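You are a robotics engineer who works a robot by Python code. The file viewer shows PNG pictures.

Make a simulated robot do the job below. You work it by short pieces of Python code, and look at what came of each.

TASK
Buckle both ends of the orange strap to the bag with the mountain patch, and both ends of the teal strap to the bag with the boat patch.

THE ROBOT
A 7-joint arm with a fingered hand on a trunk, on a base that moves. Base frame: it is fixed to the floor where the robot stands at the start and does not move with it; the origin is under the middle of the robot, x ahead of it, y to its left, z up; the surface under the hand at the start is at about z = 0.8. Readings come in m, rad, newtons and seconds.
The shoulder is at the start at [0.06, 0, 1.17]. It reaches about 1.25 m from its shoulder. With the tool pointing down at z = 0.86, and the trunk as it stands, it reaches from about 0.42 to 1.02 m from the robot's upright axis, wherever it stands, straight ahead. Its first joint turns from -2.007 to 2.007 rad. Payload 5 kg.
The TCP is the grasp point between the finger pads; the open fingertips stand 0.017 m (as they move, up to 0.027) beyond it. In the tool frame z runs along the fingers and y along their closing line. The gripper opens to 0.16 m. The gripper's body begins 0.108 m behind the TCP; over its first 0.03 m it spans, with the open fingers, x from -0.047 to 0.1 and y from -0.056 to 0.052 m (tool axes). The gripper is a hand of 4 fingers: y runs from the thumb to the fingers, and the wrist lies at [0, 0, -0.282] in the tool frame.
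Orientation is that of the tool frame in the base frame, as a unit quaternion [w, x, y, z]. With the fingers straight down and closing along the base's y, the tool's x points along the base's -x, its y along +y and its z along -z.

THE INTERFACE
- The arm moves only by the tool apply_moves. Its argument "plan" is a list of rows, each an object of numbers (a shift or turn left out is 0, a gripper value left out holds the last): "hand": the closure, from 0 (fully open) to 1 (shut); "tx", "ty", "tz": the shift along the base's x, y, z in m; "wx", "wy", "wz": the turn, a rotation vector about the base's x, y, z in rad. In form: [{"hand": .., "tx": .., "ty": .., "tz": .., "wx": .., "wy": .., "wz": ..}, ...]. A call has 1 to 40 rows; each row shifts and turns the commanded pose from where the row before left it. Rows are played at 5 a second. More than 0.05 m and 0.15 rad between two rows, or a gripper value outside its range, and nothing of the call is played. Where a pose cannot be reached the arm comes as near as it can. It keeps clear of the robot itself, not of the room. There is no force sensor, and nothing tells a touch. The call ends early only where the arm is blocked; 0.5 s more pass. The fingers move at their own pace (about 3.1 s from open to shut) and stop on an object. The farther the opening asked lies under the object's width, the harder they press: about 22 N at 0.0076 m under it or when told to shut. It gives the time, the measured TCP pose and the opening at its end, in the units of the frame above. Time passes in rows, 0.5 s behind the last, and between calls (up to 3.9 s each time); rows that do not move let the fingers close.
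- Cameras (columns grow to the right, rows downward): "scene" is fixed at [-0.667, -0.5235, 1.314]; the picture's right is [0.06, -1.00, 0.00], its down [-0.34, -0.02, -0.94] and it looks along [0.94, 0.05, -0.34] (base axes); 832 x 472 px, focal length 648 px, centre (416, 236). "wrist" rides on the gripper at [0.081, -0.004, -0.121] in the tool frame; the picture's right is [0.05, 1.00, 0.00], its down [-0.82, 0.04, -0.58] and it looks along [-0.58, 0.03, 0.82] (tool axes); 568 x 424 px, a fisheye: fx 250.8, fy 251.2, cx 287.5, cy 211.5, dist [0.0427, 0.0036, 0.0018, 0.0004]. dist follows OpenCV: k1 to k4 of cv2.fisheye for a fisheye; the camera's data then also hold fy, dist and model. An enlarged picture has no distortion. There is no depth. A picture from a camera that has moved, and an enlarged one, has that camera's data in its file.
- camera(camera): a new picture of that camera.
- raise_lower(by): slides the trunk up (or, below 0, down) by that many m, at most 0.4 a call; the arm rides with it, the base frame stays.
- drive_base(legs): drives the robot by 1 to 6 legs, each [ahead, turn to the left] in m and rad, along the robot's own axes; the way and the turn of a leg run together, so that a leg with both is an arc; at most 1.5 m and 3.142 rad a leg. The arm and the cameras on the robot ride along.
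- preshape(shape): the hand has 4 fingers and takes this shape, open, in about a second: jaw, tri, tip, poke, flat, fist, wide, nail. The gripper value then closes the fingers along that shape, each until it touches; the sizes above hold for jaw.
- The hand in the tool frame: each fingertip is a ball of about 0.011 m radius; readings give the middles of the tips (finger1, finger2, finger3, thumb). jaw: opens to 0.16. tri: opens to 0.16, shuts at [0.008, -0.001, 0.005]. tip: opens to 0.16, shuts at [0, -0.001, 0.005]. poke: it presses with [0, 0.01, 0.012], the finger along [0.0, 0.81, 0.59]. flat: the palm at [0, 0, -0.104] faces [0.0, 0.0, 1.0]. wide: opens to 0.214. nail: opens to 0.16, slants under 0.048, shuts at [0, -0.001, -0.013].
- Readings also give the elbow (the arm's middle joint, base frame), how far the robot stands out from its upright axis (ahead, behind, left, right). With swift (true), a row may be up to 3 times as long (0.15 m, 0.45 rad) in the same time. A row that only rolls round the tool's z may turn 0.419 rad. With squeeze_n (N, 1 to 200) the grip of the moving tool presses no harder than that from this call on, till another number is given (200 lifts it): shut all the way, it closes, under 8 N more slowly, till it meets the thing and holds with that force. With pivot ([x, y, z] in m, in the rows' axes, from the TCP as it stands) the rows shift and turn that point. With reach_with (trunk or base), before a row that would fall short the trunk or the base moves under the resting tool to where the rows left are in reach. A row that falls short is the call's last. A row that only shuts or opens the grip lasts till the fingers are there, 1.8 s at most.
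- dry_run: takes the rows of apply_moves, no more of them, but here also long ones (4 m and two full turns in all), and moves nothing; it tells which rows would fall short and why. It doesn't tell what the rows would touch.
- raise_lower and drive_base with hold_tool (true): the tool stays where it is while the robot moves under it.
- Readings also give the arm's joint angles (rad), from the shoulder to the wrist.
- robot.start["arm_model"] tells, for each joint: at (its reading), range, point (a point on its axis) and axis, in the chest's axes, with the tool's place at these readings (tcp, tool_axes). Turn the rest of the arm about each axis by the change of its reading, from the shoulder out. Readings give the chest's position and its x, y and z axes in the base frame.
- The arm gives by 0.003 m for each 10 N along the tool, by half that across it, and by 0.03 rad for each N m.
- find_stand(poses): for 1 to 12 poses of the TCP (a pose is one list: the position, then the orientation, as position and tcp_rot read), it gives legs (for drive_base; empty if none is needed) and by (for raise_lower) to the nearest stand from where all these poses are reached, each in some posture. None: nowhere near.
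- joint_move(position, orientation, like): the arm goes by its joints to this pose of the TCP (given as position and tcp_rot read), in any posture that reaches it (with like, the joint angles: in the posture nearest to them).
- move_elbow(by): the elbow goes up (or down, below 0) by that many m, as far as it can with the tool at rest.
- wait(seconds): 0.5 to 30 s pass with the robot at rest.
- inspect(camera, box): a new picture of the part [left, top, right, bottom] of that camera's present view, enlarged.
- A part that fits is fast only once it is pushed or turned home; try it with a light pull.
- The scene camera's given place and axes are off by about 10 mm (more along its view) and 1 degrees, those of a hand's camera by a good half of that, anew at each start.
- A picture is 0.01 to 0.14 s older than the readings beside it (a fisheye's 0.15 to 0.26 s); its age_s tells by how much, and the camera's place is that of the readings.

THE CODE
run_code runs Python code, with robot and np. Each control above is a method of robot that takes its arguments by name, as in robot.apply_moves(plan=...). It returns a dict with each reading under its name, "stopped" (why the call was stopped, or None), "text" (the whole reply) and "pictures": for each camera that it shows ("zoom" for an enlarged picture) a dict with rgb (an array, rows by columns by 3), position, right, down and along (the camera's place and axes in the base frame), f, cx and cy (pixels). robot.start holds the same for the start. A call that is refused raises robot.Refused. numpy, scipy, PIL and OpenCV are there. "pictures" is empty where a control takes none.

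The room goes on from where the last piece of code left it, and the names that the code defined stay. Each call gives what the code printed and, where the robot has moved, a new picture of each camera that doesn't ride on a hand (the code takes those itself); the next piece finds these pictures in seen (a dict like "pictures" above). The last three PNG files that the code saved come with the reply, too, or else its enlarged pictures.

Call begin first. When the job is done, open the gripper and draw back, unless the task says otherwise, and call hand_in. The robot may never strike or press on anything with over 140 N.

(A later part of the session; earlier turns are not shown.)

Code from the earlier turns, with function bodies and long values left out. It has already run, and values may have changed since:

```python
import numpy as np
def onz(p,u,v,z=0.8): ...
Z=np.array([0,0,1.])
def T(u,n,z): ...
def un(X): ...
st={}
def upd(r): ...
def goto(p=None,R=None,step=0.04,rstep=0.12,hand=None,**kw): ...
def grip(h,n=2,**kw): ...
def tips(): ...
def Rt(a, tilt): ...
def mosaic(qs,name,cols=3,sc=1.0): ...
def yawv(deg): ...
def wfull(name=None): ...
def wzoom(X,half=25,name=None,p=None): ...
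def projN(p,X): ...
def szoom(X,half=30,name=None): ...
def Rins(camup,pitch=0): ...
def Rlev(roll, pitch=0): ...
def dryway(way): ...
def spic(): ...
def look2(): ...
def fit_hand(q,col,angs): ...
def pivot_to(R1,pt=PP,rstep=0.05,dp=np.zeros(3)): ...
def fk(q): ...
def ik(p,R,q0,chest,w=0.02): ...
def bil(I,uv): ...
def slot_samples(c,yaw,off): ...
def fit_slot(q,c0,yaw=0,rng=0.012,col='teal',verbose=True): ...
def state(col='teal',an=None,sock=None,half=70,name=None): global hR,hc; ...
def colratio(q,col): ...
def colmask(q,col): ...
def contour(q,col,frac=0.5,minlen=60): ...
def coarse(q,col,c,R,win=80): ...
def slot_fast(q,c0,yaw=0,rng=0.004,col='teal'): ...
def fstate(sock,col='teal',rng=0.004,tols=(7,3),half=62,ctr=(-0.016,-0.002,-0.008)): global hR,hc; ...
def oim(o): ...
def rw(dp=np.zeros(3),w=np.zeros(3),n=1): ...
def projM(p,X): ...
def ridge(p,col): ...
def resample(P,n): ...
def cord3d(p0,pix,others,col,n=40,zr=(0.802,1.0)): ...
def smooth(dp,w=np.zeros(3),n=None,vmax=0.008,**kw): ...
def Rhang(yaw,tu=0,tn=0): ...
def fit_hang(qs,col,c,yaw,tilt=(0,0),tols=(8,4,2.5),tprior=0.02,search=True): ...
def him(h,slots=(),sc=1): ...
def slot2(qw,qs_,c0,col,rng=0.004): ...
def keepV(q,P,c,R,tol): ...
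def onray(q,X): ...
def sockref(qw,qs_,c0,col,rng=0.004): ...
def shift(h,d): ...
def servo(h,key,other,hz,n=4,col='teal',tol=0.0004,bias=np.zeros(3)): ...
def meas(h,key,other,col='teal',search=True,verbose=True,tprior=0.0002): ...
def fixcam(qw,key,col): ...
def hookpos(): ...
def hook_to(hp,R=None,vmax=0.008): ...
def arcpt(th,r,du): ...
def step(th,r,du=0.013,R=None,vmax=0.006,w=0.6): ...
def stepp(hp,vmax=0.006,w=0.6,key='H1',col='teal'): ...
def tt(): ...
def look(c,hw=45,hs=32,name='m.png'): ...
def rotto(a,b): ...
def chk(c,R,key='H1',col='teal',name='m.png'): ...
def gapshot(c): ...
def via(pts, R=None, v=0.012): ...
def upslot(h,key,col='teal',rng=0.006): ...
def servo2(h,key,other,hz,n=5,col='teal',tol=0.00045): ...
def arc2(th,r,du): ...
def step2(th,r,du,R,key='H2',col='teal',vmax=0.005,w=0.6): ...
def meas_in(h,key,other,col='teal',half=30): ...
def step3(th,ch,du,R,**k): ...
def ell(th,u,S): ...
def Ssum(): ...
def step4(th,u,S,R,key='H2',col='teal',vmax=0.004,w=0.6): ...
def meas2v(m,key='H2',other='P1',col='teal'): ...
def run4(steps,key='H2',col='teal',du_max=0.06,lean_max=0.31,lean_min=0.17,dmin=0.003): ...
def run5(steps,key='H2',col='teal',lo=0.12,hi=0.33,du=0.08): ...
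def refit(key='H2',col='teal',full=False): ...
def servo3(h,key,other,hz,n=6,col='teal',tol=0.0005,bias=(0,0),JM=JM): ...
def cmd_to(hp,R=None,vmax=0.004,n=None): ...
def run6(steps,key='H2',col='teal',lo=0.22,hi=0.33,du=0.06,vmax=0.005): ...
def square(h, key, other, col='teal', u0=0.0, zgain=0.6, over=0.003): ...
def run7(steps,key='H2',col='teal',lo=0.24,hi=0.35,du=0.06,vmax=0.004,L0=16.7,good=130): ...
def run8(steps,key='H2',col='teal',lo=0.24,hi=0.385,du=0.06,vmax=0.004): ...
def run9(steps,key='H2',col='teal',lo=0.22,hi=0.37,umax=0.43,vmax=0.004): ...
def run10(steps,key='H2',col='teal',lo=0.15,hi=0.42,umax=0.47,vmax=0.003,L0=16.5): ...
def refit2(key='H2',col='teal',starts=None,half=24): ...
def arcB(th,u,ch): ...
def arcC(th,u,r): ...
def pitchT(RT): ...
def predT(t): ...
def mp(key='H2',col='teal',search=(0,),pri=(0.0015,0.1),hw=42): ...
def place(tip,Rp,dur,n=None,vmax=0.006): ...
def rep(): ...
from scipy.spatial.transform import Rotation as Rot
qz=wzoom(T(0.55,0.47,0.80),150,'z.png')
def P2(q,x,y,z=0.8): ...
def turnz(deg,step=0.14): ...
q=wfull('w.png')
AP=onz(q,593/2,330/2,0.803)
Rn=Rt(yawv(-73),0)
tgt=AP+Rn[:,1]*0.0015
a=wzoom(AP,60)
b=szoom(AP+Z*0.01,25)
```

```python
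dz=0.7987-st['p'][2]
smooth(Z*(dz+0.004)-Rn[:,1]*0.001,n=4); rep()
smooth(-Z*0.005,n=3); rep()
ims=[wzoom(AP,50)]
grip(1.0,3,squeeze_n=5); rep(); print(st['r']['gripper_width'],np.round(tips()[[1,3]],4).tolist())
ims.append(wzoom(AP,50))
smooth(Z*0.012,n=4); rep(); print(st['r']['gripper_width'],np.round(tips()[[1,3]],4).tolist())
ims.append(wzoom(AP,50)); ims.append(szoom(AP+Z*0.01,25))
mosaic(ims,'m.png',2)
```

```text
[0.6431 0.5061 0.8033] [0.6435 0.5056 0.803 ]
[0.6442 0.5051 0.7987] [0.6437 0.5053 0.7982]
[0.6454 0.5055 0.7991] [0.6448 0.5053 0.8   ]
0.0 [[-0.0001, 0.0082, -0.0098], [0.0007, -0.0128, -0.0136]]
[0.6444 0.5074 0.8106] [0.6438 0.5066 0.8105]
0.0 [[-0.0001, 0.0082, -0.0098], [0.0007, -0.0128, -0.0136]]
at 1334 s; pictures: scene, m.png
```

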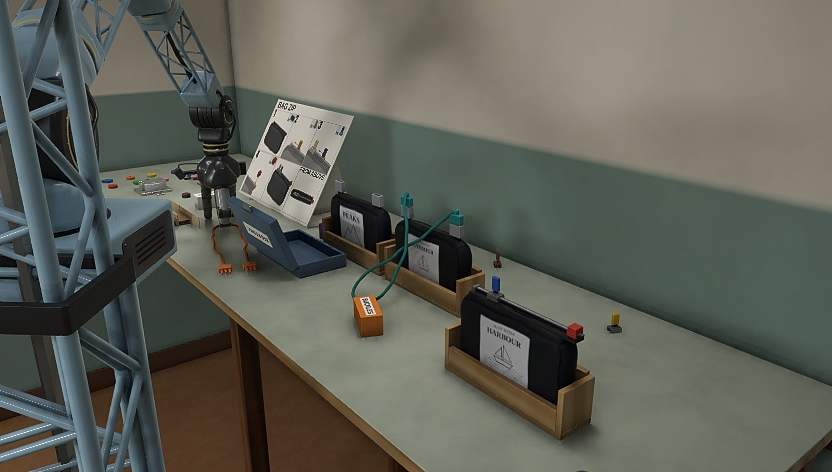

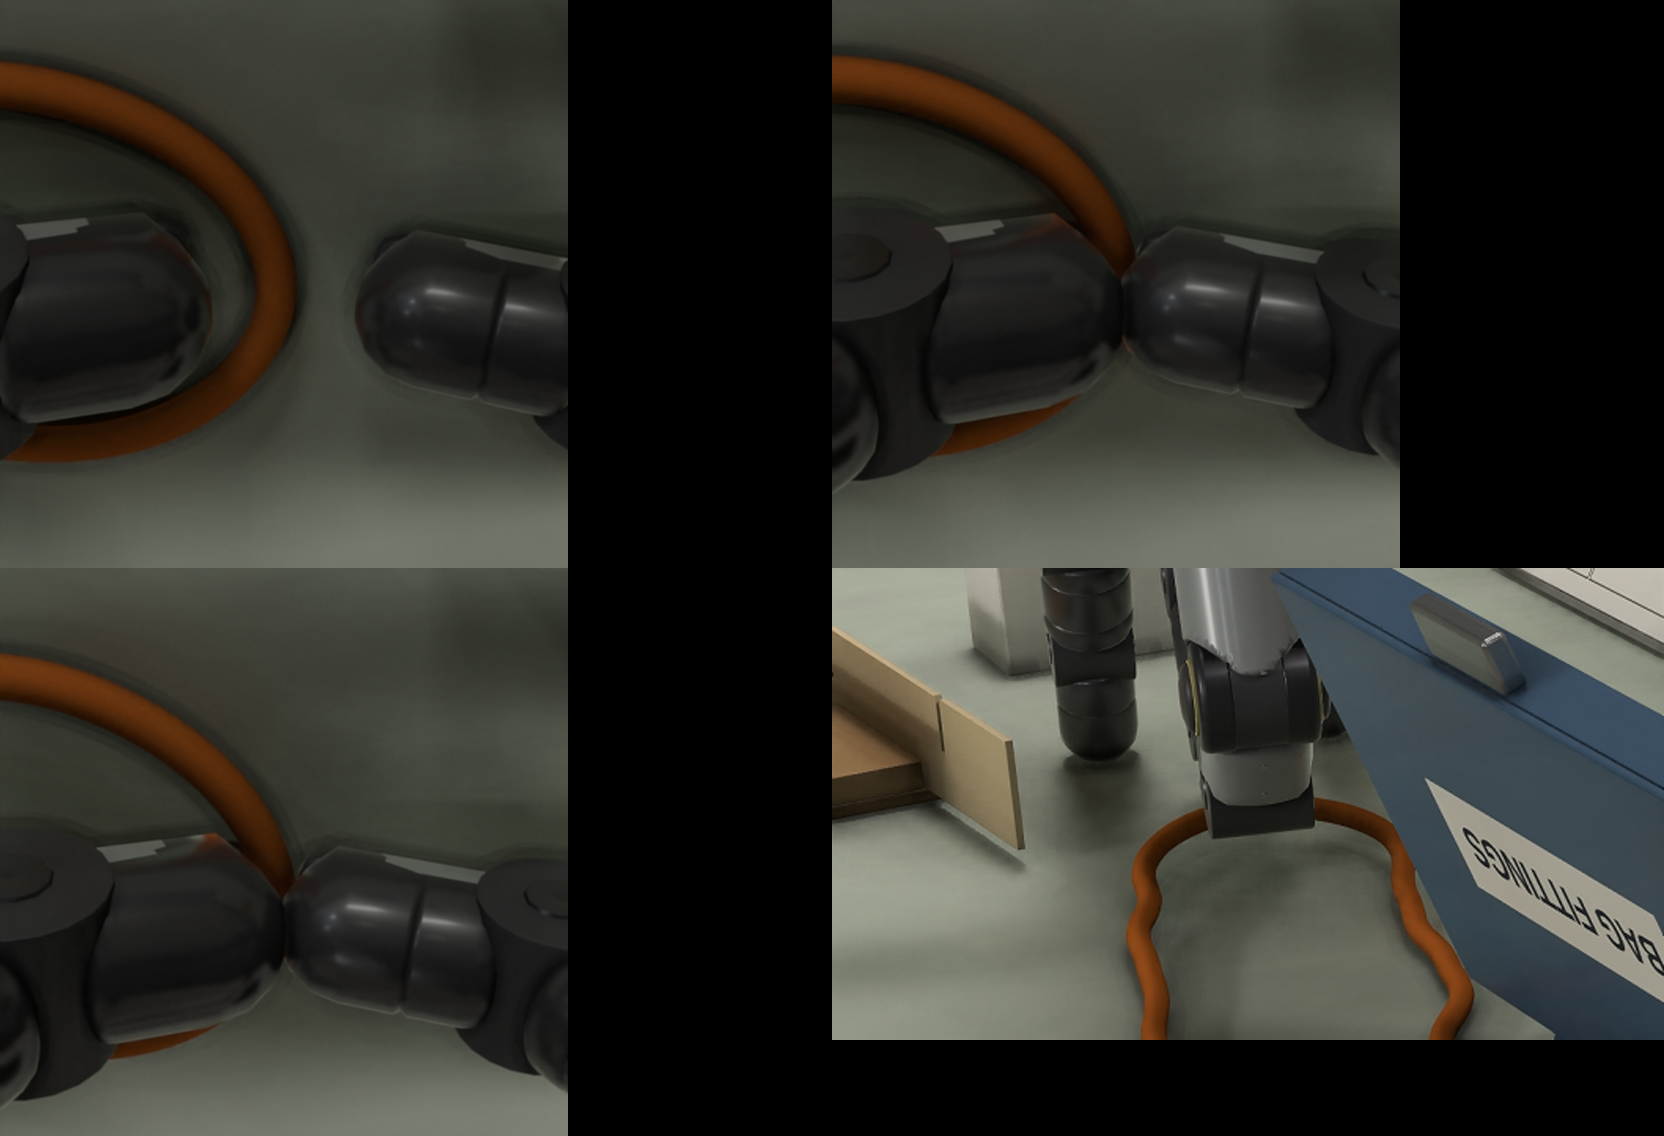

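```python
ims=[]
def mv(p,R=None,v=0.008):
    dp=p-st['p']; w=np.zeros(3) if R is None else Rot.from_matrix(R@st['R'].T).as_rotvec()
    n=int(max(np.ceil(np.linalg.norm(dp)/v),np.ceil(np.linalg.norm(w)/0.08),2))
    smooth(dp,w,vmax=v) if np.linalg.norm(w)<0.02 else smooth(dp,w,n=min(40,int(n*1.5)))
mv(T(0.64,0.495,0.86)); rep(); print(np.round(tips()[[1,3]],4).tolist())
ims.append(szoom(st['p'],30))
mv(T(0.625,0.44,0.93),Rt(yawv(-80),0)); rep(); print(np.round(tips()[[1,3]],4).tolist())
ims.append(szoom(st['p'],30)); ims.append(wzoom(st['p'],70)); ims.append(szoom(T(0.5,0.44,0.86),70))
mosaic(ims,'m.png',2)
```

```text
[0.6395 0.4924 0.8598] [0.6399 0.4924 0.8593]
[[-0.0001, 0.0082, -0.0098], [0.0007, -0.0128, -0.0136]]
[0.6261 0.4397 0.9308] [0.626  0.4402 0.9298]
[[-0.0001, 0.0082, -0.0098], [0.0007, -0.0128, -0.0136]]
at 1341 s; pictures: scene, m.png
```

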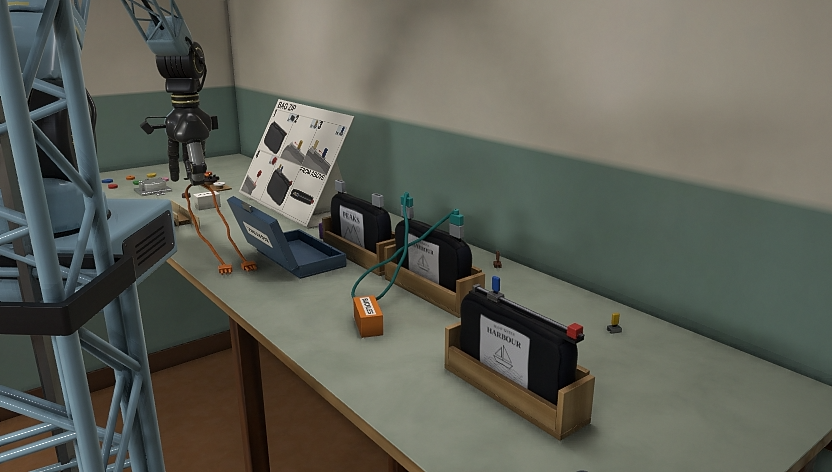

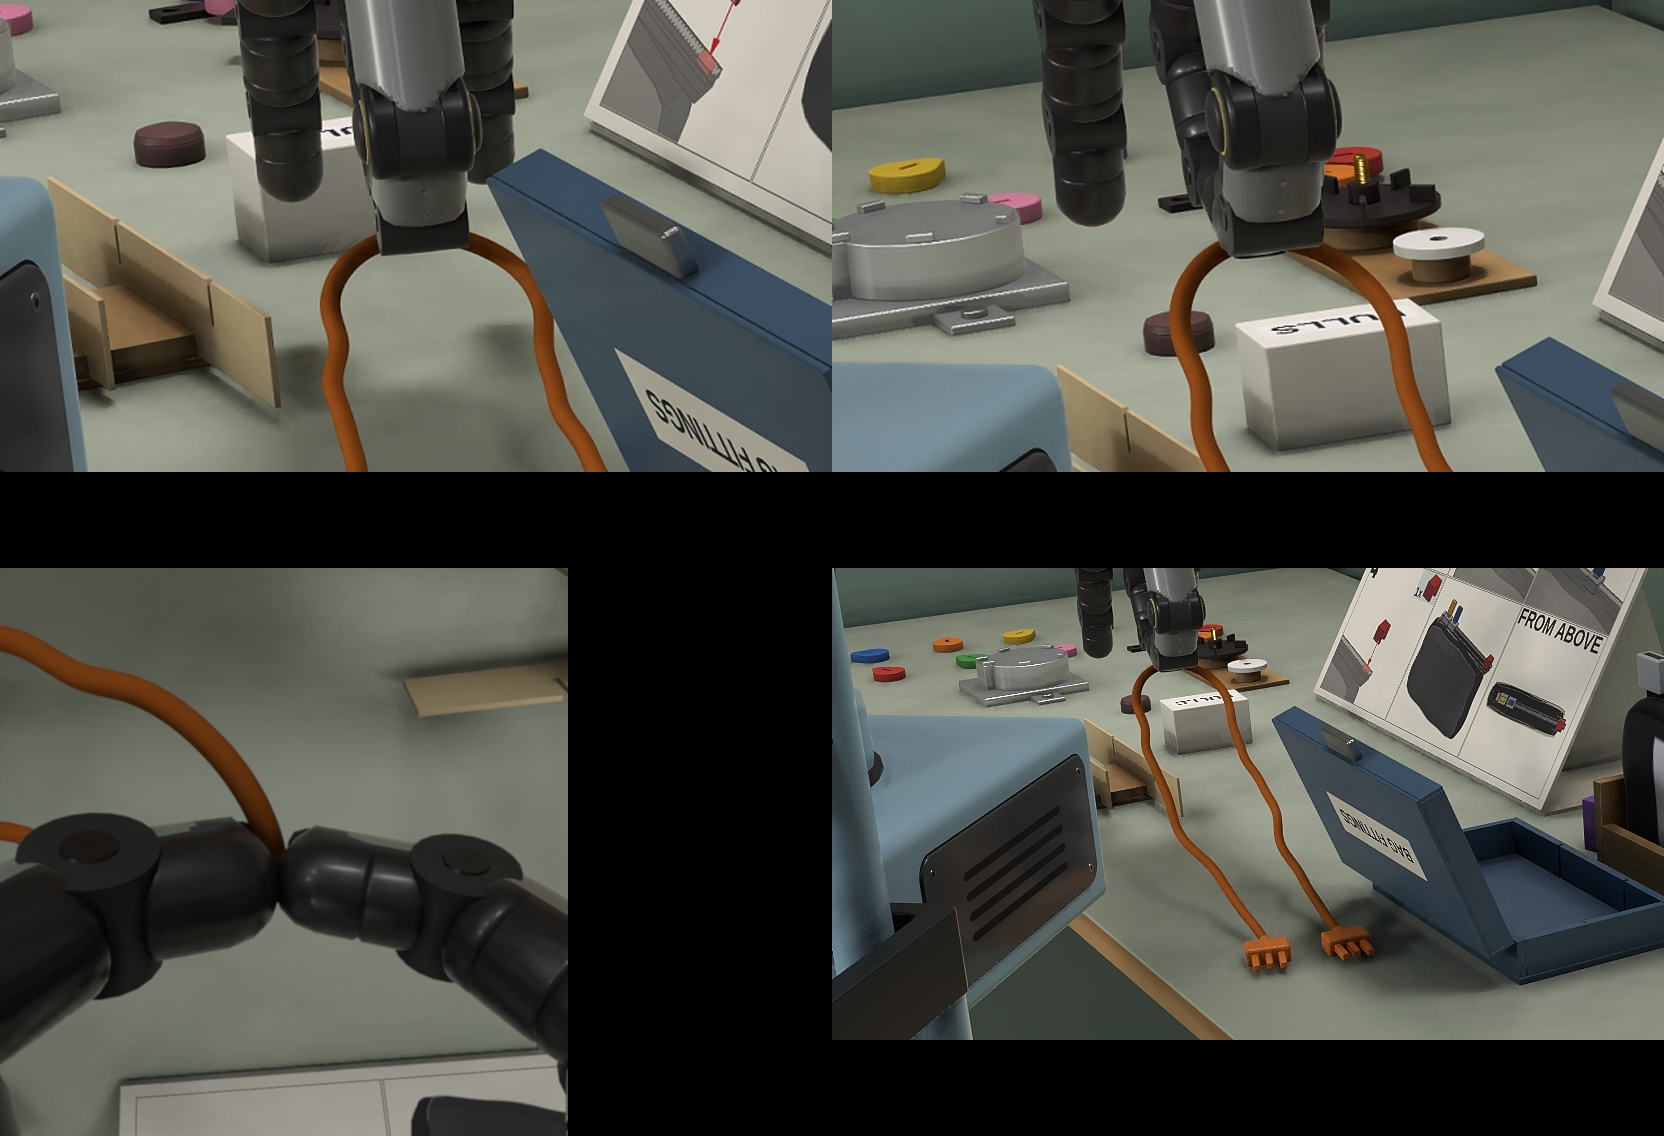

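```python
ims=[]
mv(T(0.62,0.44,1.03)); rep(); print(np.round(tips()[[1,3]],4).tolist())
ims.append(szoom(T(0.55,0.44,0.92),80))
mv(T(0.61,0.445,1.09),v=0.005); rep(); print(np.round(tips()[[1,3]],4).tolist())
ims.append(szoom(T(0.55,0.44,0.94),80))
mv(T(0.605,0.45,1.13),v=0.004); robot.wait(seconds=1.0); rep(); print(np.round(tips()[[1,3]],4).tolist())
ims.append(szoom(T(0.58,0.44,0.96),80)); ims.append(wzoom(T(0.58,0.45,0.9),110))
mosaic(ims,'m.png',2)
```

```text
[0.62   0.4399 1.0284] [0.6197 0.44   1.0276]
[[-0.0001, 0.0082, -0.0098], [0.0007, -0.0128, -0.0136]]
[0.6097 0.4458 1.091 ] [0.6095 0.4459 1.0906]
[[-0.0001, 0.0082, -0.0098], [0.0007, -0.0128, -0.0136]]
[0.6034 0.4502 1.1308] [0.6038 0.4498 1.13  ]
[[-0.0001, 0.0082, -0.0098], [0.0007, -0.0128, -0.0136]]
at 1356 s; pictures: scene, m.png
```

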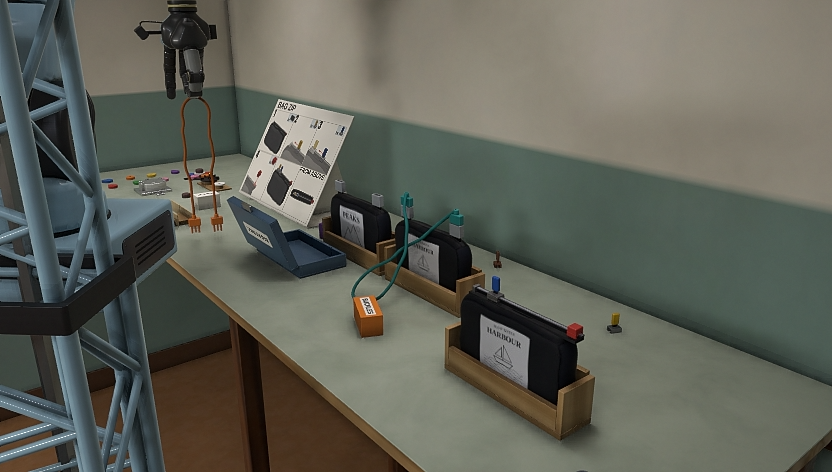

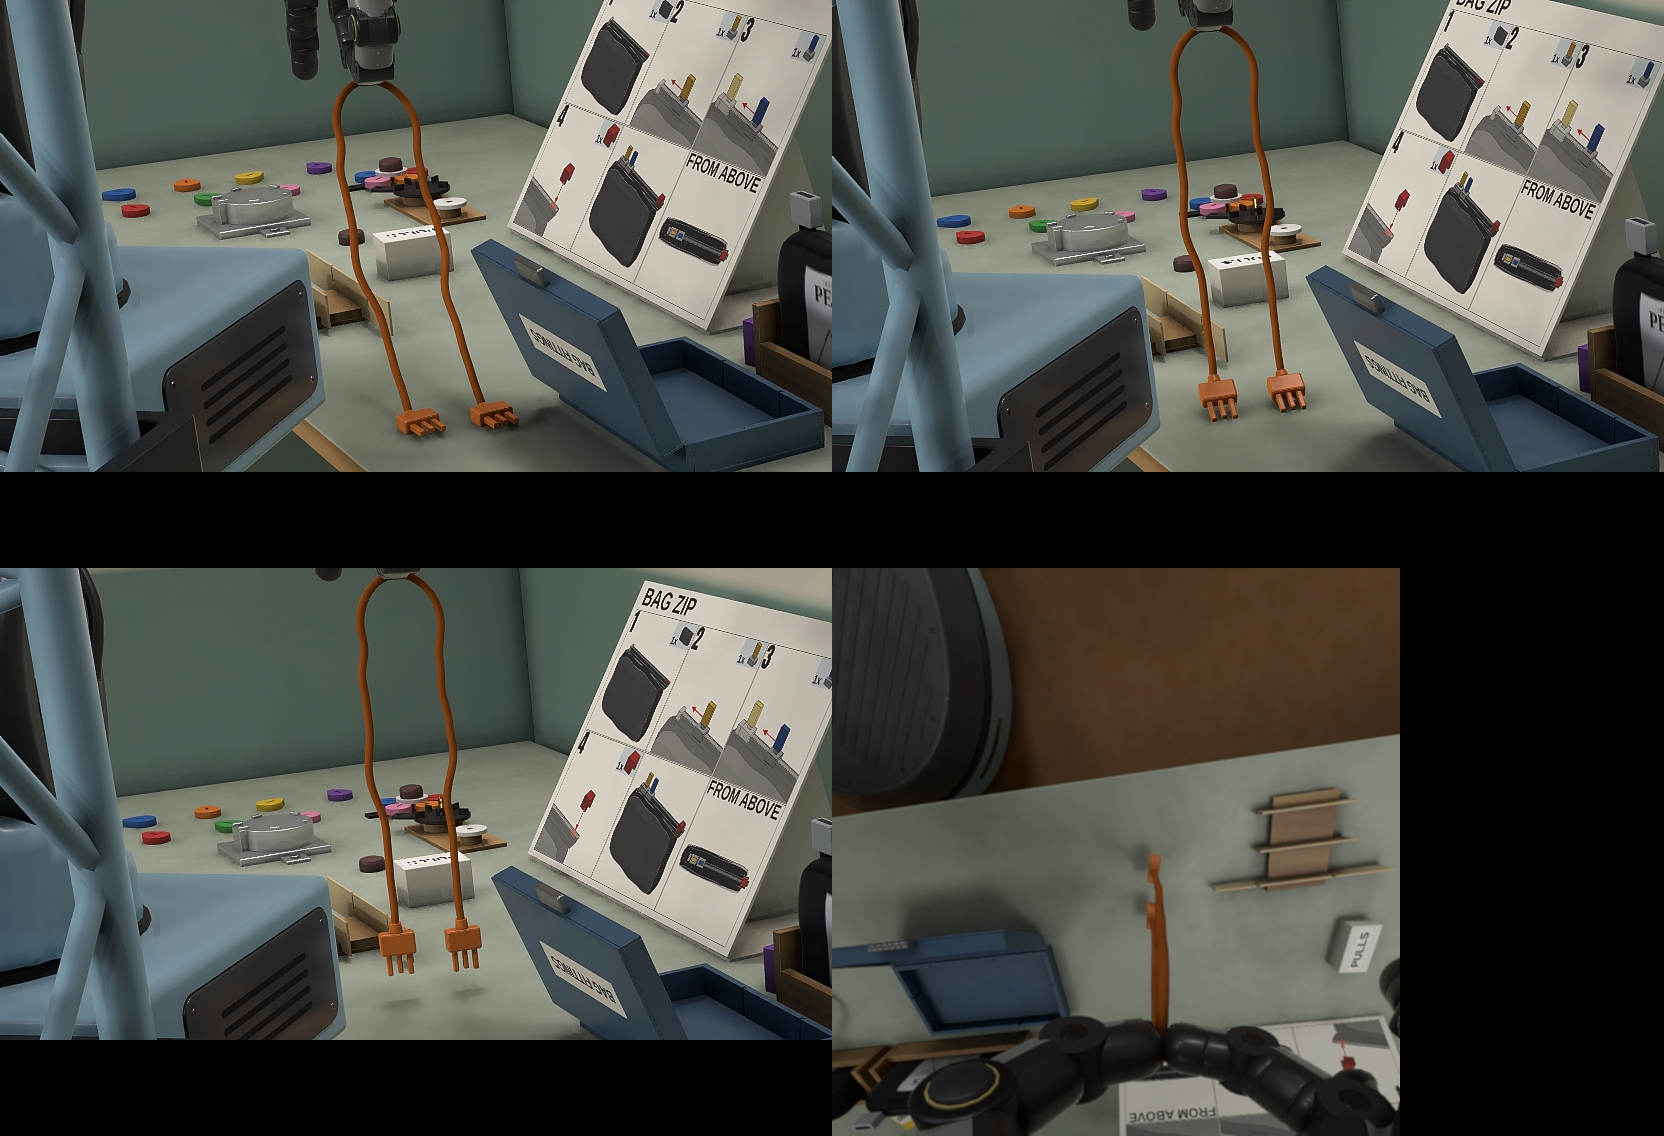

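```python
print('sign corner',np.round(un(onz(qz,318,131,0.8)),3),np.round(un(onz(qz,10,95,0.8)),3),'chains',np.round(un(onz(qz,390,153,0.8)),3),np.round(un(onz(qz,392,95,0.8)),3),'cradle',np.round(un(onz(qz,428,185,0.8)),3))
mv(T(0.58,0.50,1.135),Rt(yawv(-110),0),v=0.006)
mv(T(0.56,0.56,1.135),Rt(yawv(-141),0),v=0.006); rep()
a=szoom(st['p']+Z*0.03,45)
mv(T(0.54,0.625,1.135),Rt(yawv(-158),0),v=0.005); robot.wait(seconds=1.0); rep()
b=szoom(T(0.54,0.62,0.96),80); c=wzoom(T(0.54,0.625,0.85),100)
mosaic([a,b,c],'m.png',2); print(np.round(tips(),4).tolist(), np.round(st['r']['joint angles'],2))
```

```text
sign corner [0.516 0.666 0.8  ] [0.826 0.671 0.8  ] chains [0.433 0.655 0.8  ] [0.446 0.693 0.8  ] cradle [0.378 0.633 0.8  ]
[0.5586 0.5606 1.1343] [0.5592 0.5609 1.1336]
[0.5405 0.6243 1.1337] [0.541  0.6248 1.1337]
[[0.0297, 0.0999, 0.001], [-0.0001, 0.0082, -0.0098], [-0.0303, 0.0996, 0.0017], [0.0007, -0.0128, -0.0136]] [ 0.15  0.62  0.02  1.35 -0.01  1.18 -2.05]
at 1371 s; pictures: scene, m.png
```

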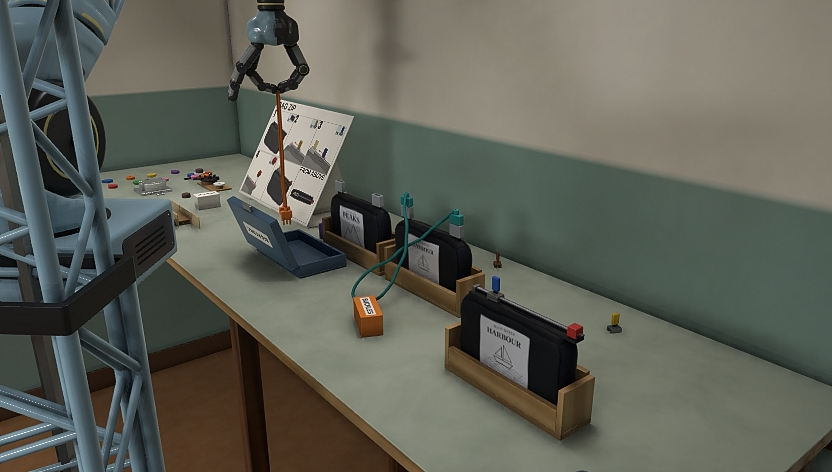

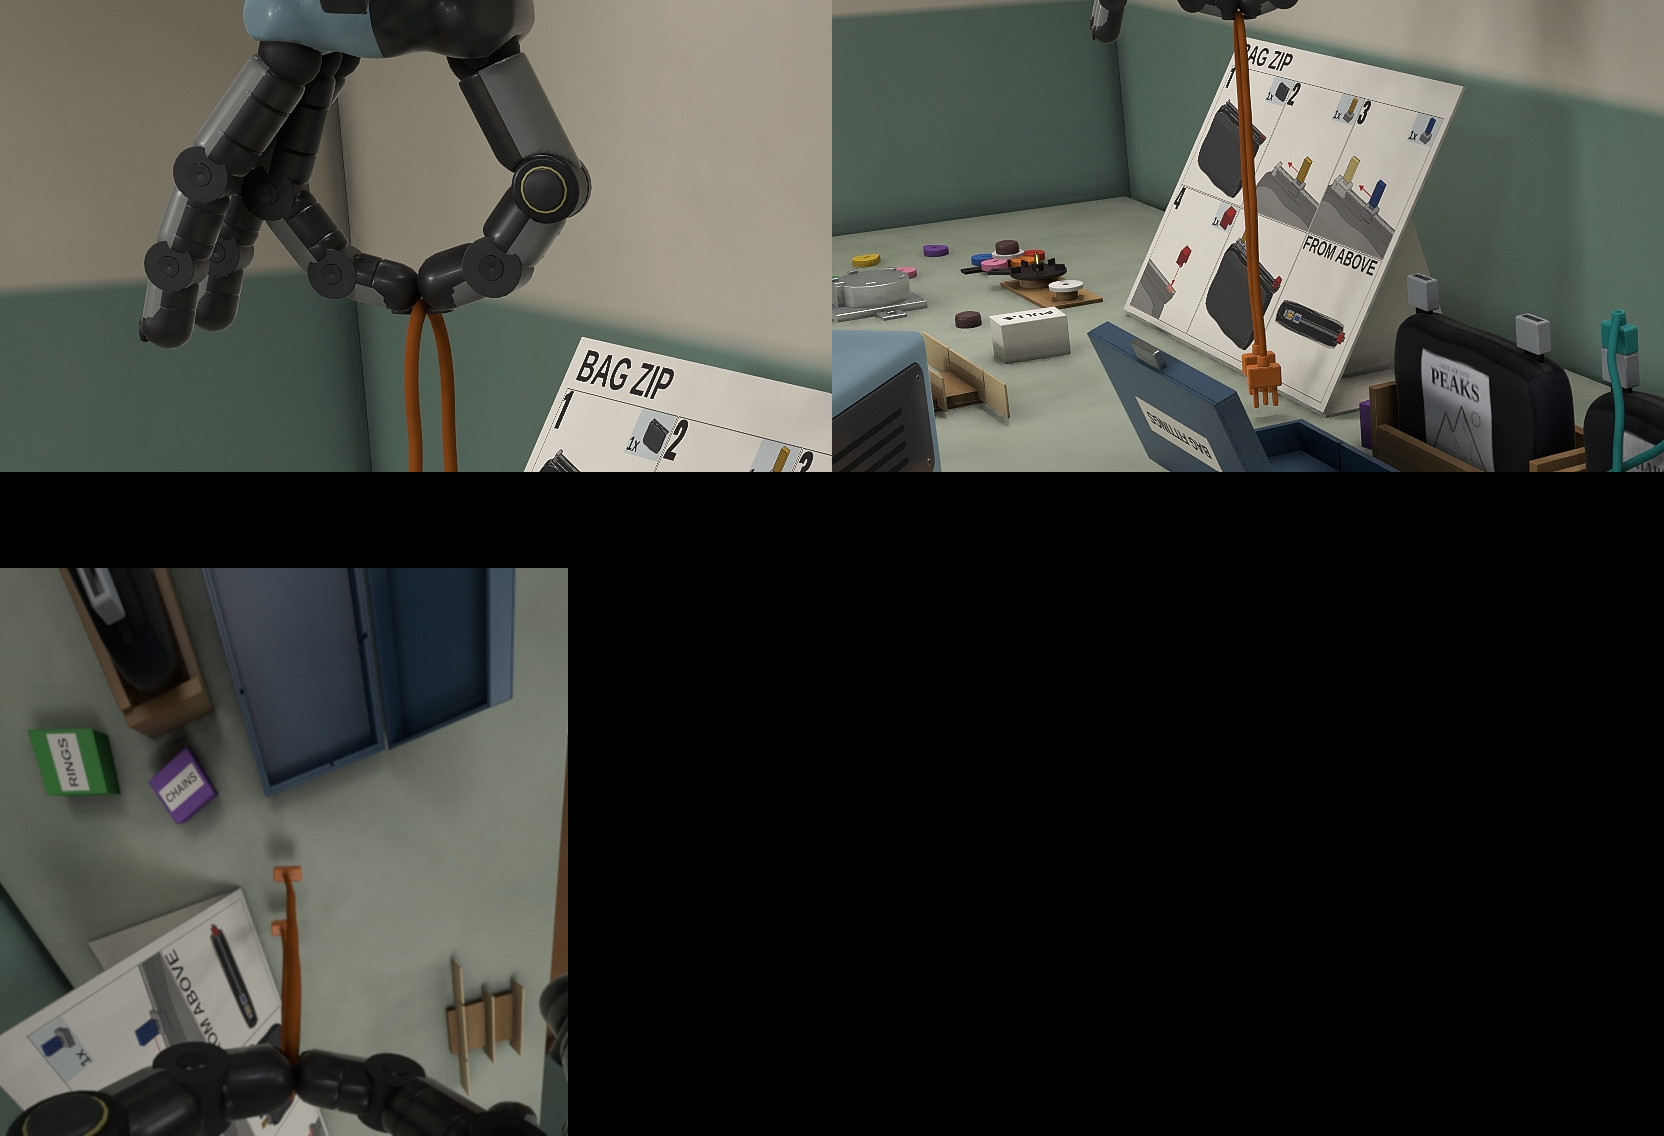

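```python
def path(pts,R=None,v=0.010):
    # polyline through base-frame points, from the present pose
    P=[st['p'].copy()]+[np.array(p) for p in pts]
    s=np.r_[0,np.cumsum([np.linalg.norm(P[i+1]-P[i]) for i in range(len(P)-1)])]
    n=int(np.ceil(s[-1]/v*1.25))+1
    t=np.linspace(0,1,n+1); a=0.2
    f=np.where(t<a,t*t/(2*a),np.where(t>1-a,1-a-(1-t)**2/(2*a),t-a/2))/(1-a)
    Q=np.array([[np.interp(x*s[-1],s,[p[k] for p in P]) for k in range(3)] for x in f])
    w=np.zeros(3) if R is None else Rot.from_matrix(R@st['R'].T).as_rotvec()
    rows=[]
    for i in range(n):
        d=Q[i+1]-Q[i]; ww=w*(f[i+1]-f[i])
        rows.append(dict(tx=float(d[0]),ty=float(d[1]),tz=float(d[2]),wx=float(ww[0]),wy=float(ww[1]),wz=float(ww[2])))
    for i in range(0,len(rows),40):
        r=robot.apply_moves(plan=rows[i:i+40]); upd(r)
        if r['stopped']: print('STOP',r['stopped']); break
L0=T(0.535,0.638,0.8); dr=yawv(292)
mv(L0+Z*0.325,v=0.004)
def arc(th):
    k=min(1,th/30); t=np.radians(th)
    return L0+(0.043*k+0.258*np.sin(t))*dr+(0.040*(1-k)+0.005+0.258*np.cos(t))*Z
path([L0+Z*0.308+dr*0.004]+[arc(t) for t in range(5,46,5)],v=0.008); rep()
a=wzoom(T(0.57,0.56,0.82),110); b=szoom(T(0.58,0.52,0.88),80)
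mosaic([a,b],'m.png',2)
```

```text
[0.6189 0.4305 0.9871] [0.6194 0.4301 0.9866]
at 1383 s; pictures: scene, m.png
```

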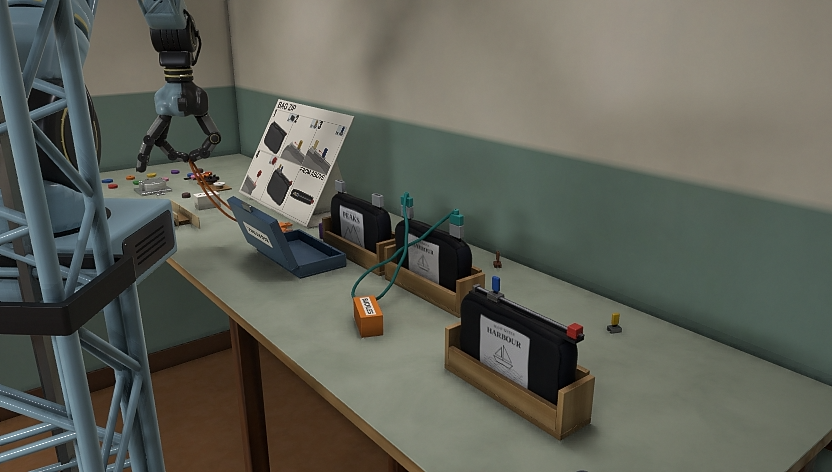

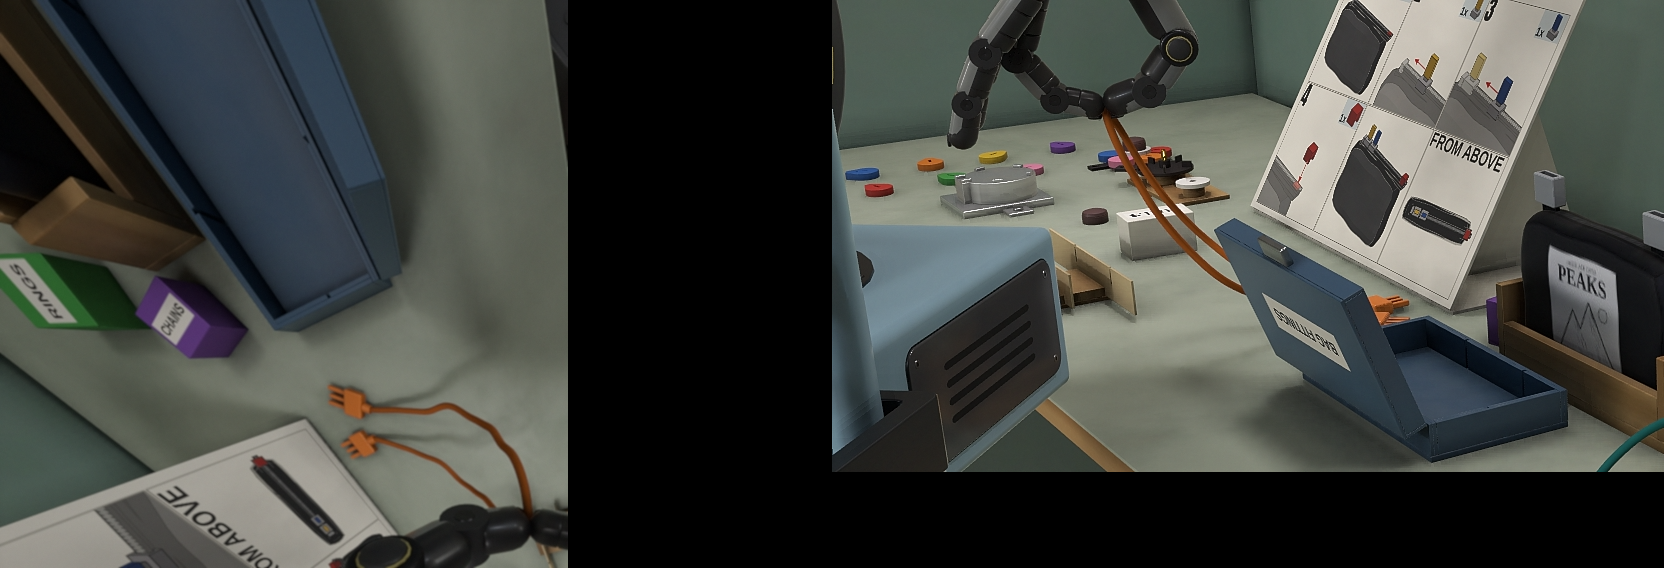

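```python
path([arc(t) for t in range(50,81,5)]+[L0+dr*0.298+Z*0.02],v=0.010); rep()
q=wfull('w.png'); b=szoom(T(0.6,0.45,0.82),60,'s.png')
```

```text
[0.6474 0.3602 0.8221] [0.6478 0.3602 0.8213]
at 1388 s; pictures: scene, w.png, s.png
```

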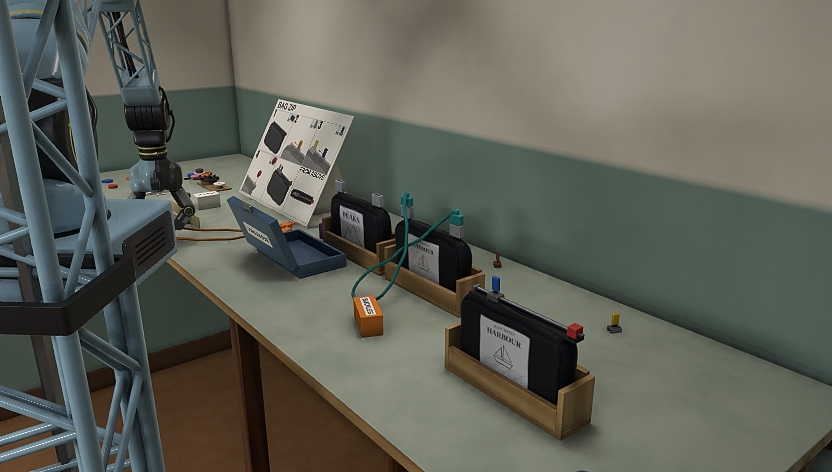

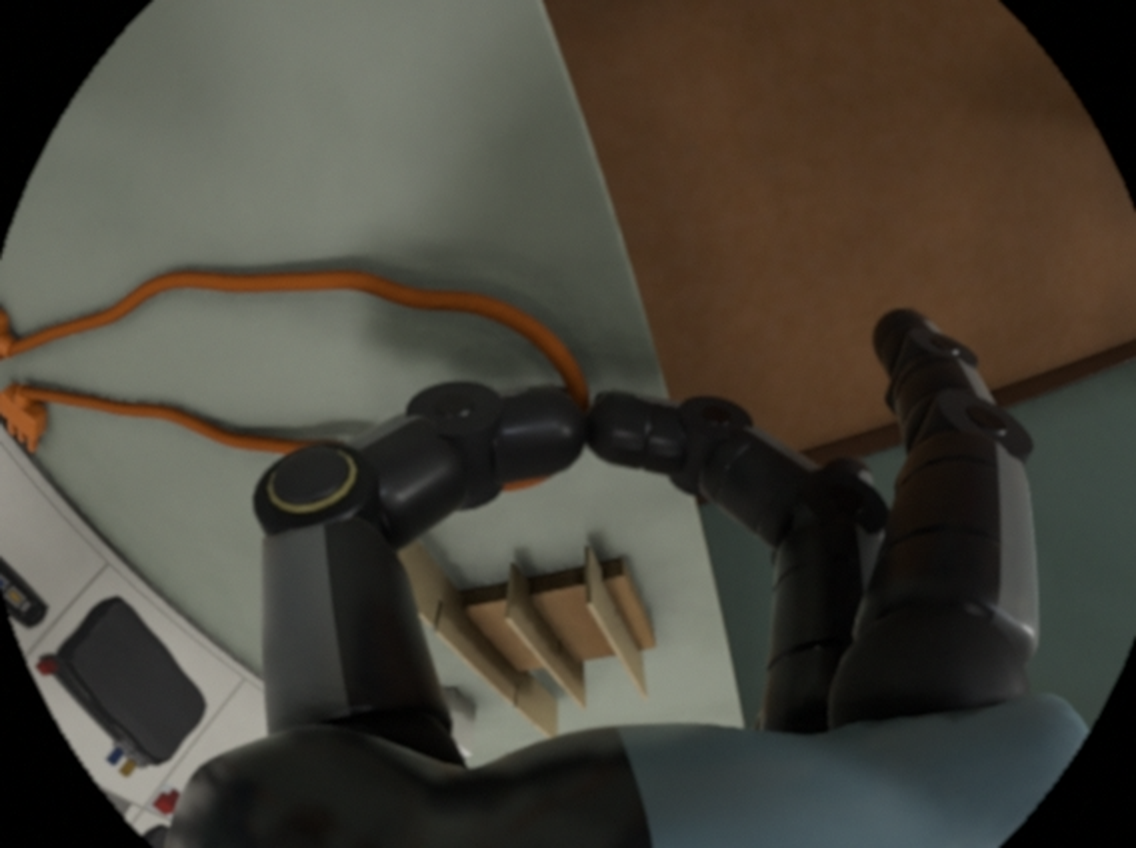

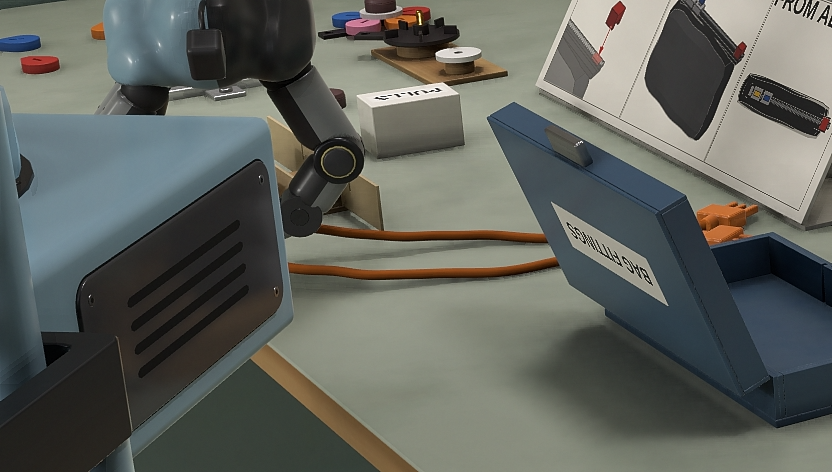

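```python
mv(st['p']*[1,1,0]+Z*0.806-dr*0.003,v=0.005); rep()
grip(0.95,2,squeeze_n=4); grip(0.86,2); rep()
mv(st['p']+Z*0.05,v=0.01)
mv(T(0.59,0.47,0.93),Rt(yawv(-110),0),v=0.012)
mv(T(0.575,0.51,0.93),Rt(yawv(-68),0),v=0.012); rep()
q=wfull('w.png')
```

```text
[0.6445 0.363  0.8055] [0.6451 0.3638 0.8051]
[0.6445 0.363  0.8054] [0.6451 0.3637 0.805 ]
[0.5756 0.5103 0.9292] [0.5749 0.5108 0.9286]
at 1403 s; pictures: scene, w.png
```

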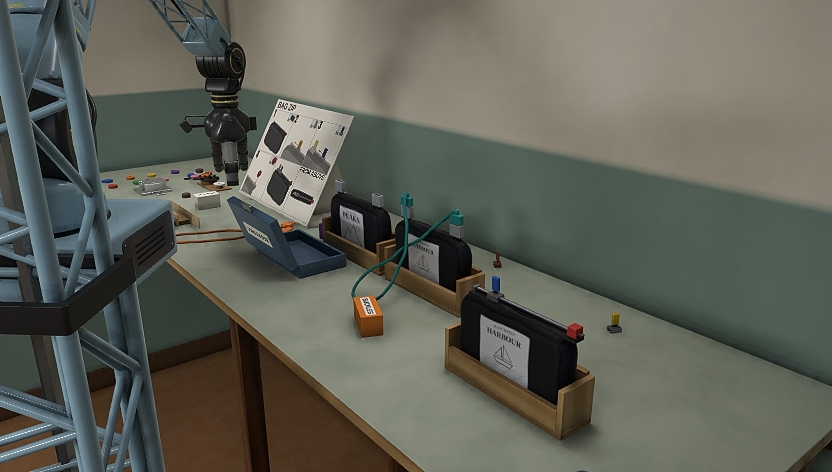

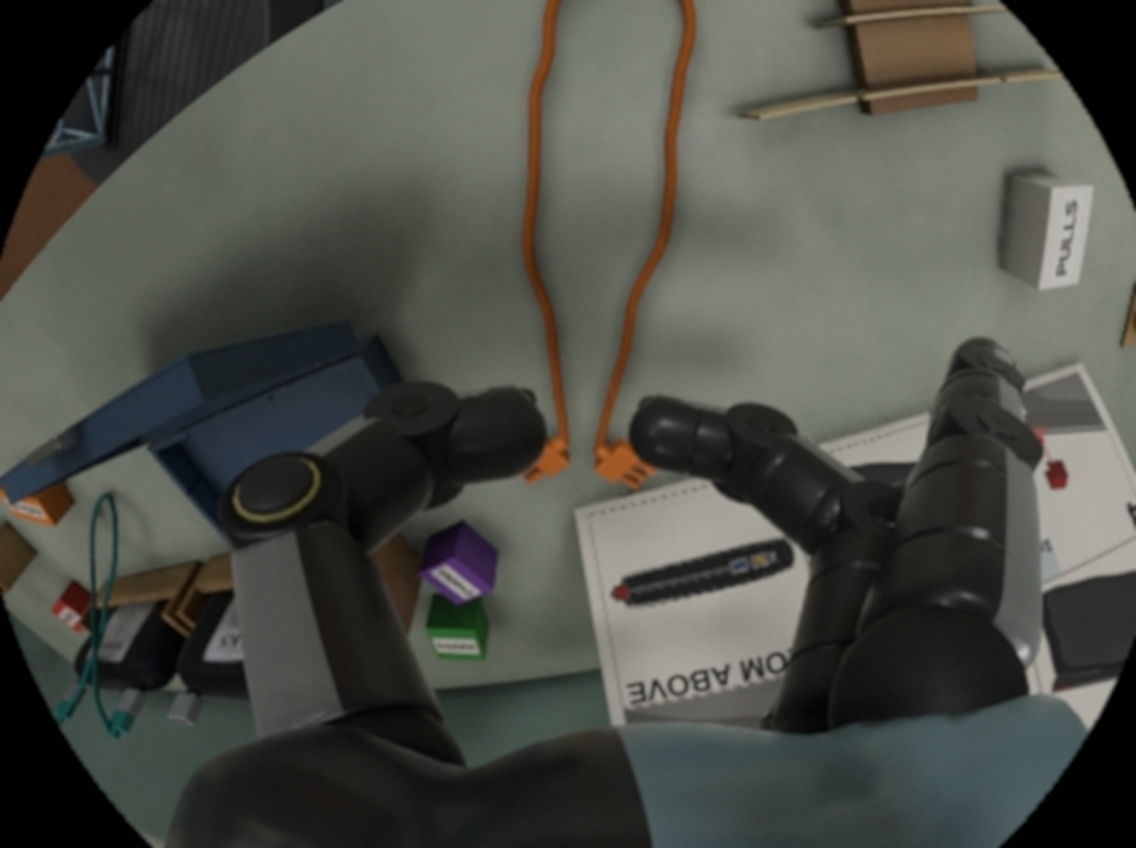

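```python
def trace(q,pix,z=0.803):
    P=np.array([onz(q,x/2,y/2,z) for x,y in pix]); s=np.r_[0,np.cumsum(np.linalg.norm(np.diff(P,axis=0),axis=1))]
    for p,ss in zip(P,s): print(np.round(un(p),3),round(ss,3))
    return P,s
P1_,s1_=trace(q,[(562,440),(557,390),(551,325),(540,290),(530,258),(530,220),(533,180),(534,140),(536,98),(548,55)])
print()
P2_,s2_=trace(q,[(601,445),(612,395),(627,340),(634,298),(660,248),(670,190),(672,130),(680,80)])
print('lid',P2(q,190,360,0.935),P2(q,350,325,0.83),P2(q,375,338,0.825),'wood',P2(q,742,113,0.8))
```

```text
[0.529 0.608 0.803] 0.0
[0.539 0.572 0.803] 0.037
[0.55  0.532 0.803] 0.078
[0.552 0.511 0.803] 0.099
[0.553 0.493 0.803] 0.118
[0.56  0.474 0.803] 0.138
[0.569 0.456 0.803] 0.158
[0.576 0.438 0.803] 0.177
[0.584 0.42  0.803] 0.197
[0.596 0.402 0.803] 0.218

[0.551 0.62  0.803] 0.0
[0.568 0.586 0.803] 0.038
[0.587 0.554 0.803] 0.074
[0.597 0.532 0.803] 0.099
[0.618 0.509 0.803] 0.13
[0.631 0.482 0.803] 0.16
[0.64  0.454 0.803] 0.19
[0.65  0.432 0.803] 0.214
lid [0.464 0.446 0.935] [0.459 0.484 0.83 ] [0.465 0.497 0.825] wood [0.676 0.454 0.8  ]
at 1403 s; pictures: none, as the robot has not moved
```

```python
G=np.array([np.interp(0.135,s1_,P1_[:,k]) for k in range(3)])
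Rn=Rt(yawv(-67),0)
tgt=G+Rn[:,1]*0.0015; tgt[2]=0.85
mv(tgt+Z*0.04,Rn,v=0.012); mv(tgt,Rn,v=0.01); rep()
q=wfull('w.png')
tgt[2]=0.816; mv(tgt,Rn,v=0.008); rep()
a=wzoom(G,70); b=szoom(G+Z*0.04,45)
mosaic([a,b],'m.png',2)
print(projN(a,G), projN(a,st['p']*[1,1,0]+Z*0.803-Rn[:,1]*0.0015))
```

```text
[0.5611 0.4779 0.8507] [0.5611 0.4772 0.8501]
[0.5587 0.4791 0.8149] [0.5582 0.4789 0.8152]
(array([[281.3555, 292.2093]]), array([0.1594])) (array([[274.7782, 300.9938]]), array([0.1608]))
at 1410 s; pictures: scene, w.png, m.png
```

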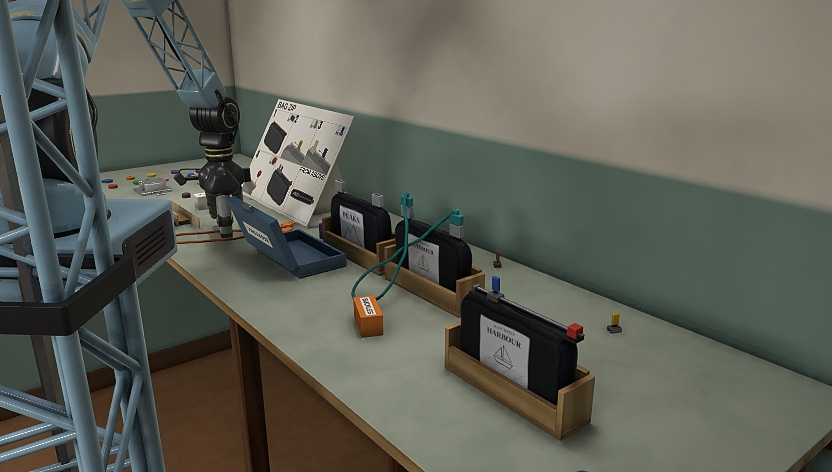

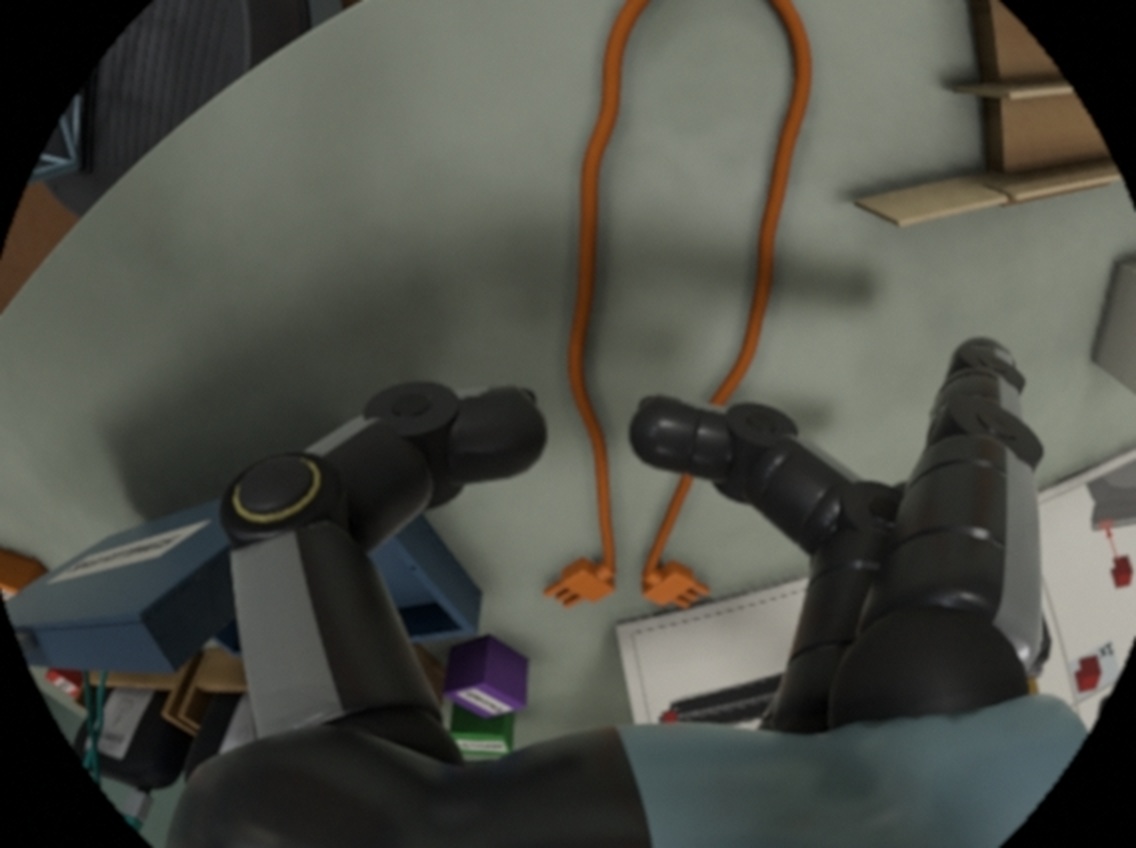

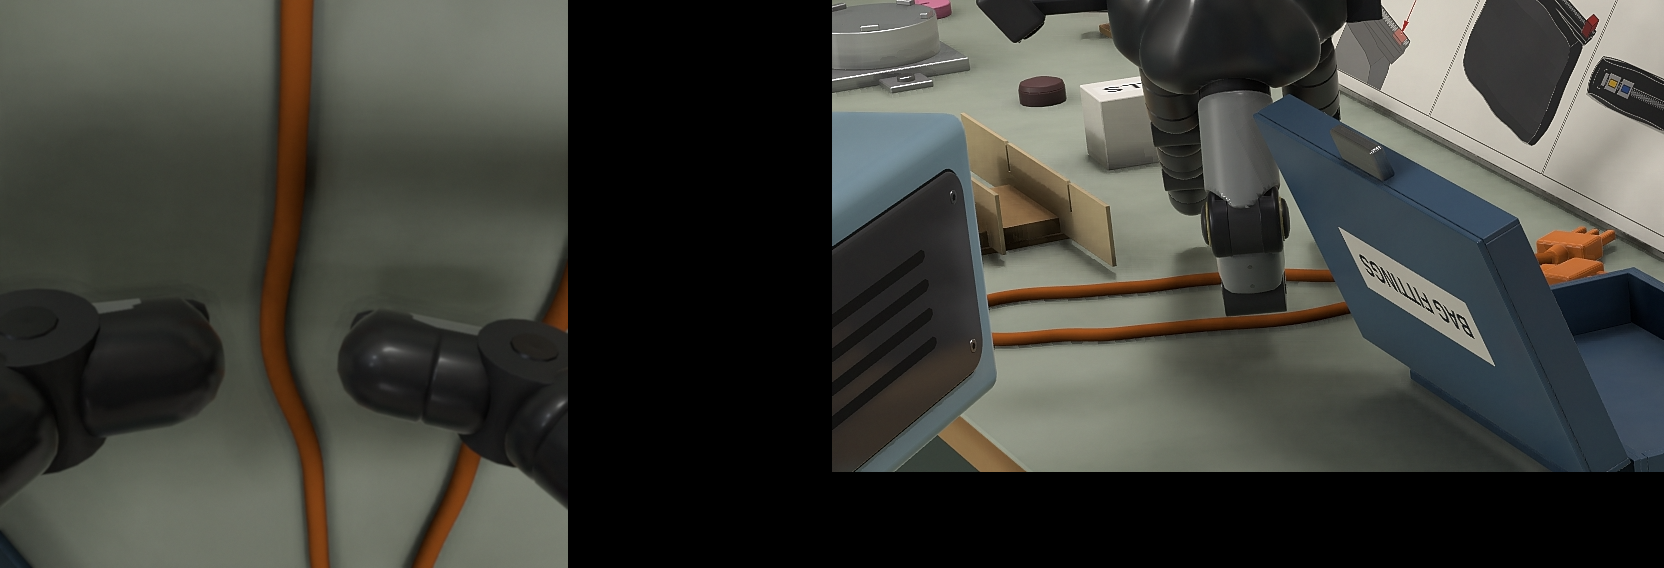

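```python
def nailpick(lift=0.03):
    dz=0.7987-st['p'][2]
    smooth(Z*(dz+0.004),n=4); rep()
    smooth(Z*(0.7983-st['p'][2]),n=3); rep()
    grip(1.0,3,squeeze_n=5); rep(); print(np.round(tips()[[1,3]],4).tolist())
    smooth(Z*lift,vmax=0.006); rep(); print(np.round(tips()[[1,3]],4).tolist())
nailpick()
a=wzoom(G,70); b=szoom(G+Z*0.03,35)
mosaic([a,b],'m.png',2)
```

```text
[0.5595 0.4773 0.8031] [0.5593 0.4776 0.8034]
[0.5599 0.4772 0.7984] [0.5606 0.4776 0.7985]
[0.56   0.4771 0.7985] [0.56   0.4777 0.7983]
[[0.0002, 0.0089, -0.0118], [0.0001, -0.015, -0.0133]]
[0.5607 0.4782 0.8295] [0.5603 0.478  0.829 ]
[[0.0006, 0.0083, -0.0101], [-0.0007, -0.0141, -0.0134]]
at 1417 s; pictures: scene, m.png
```

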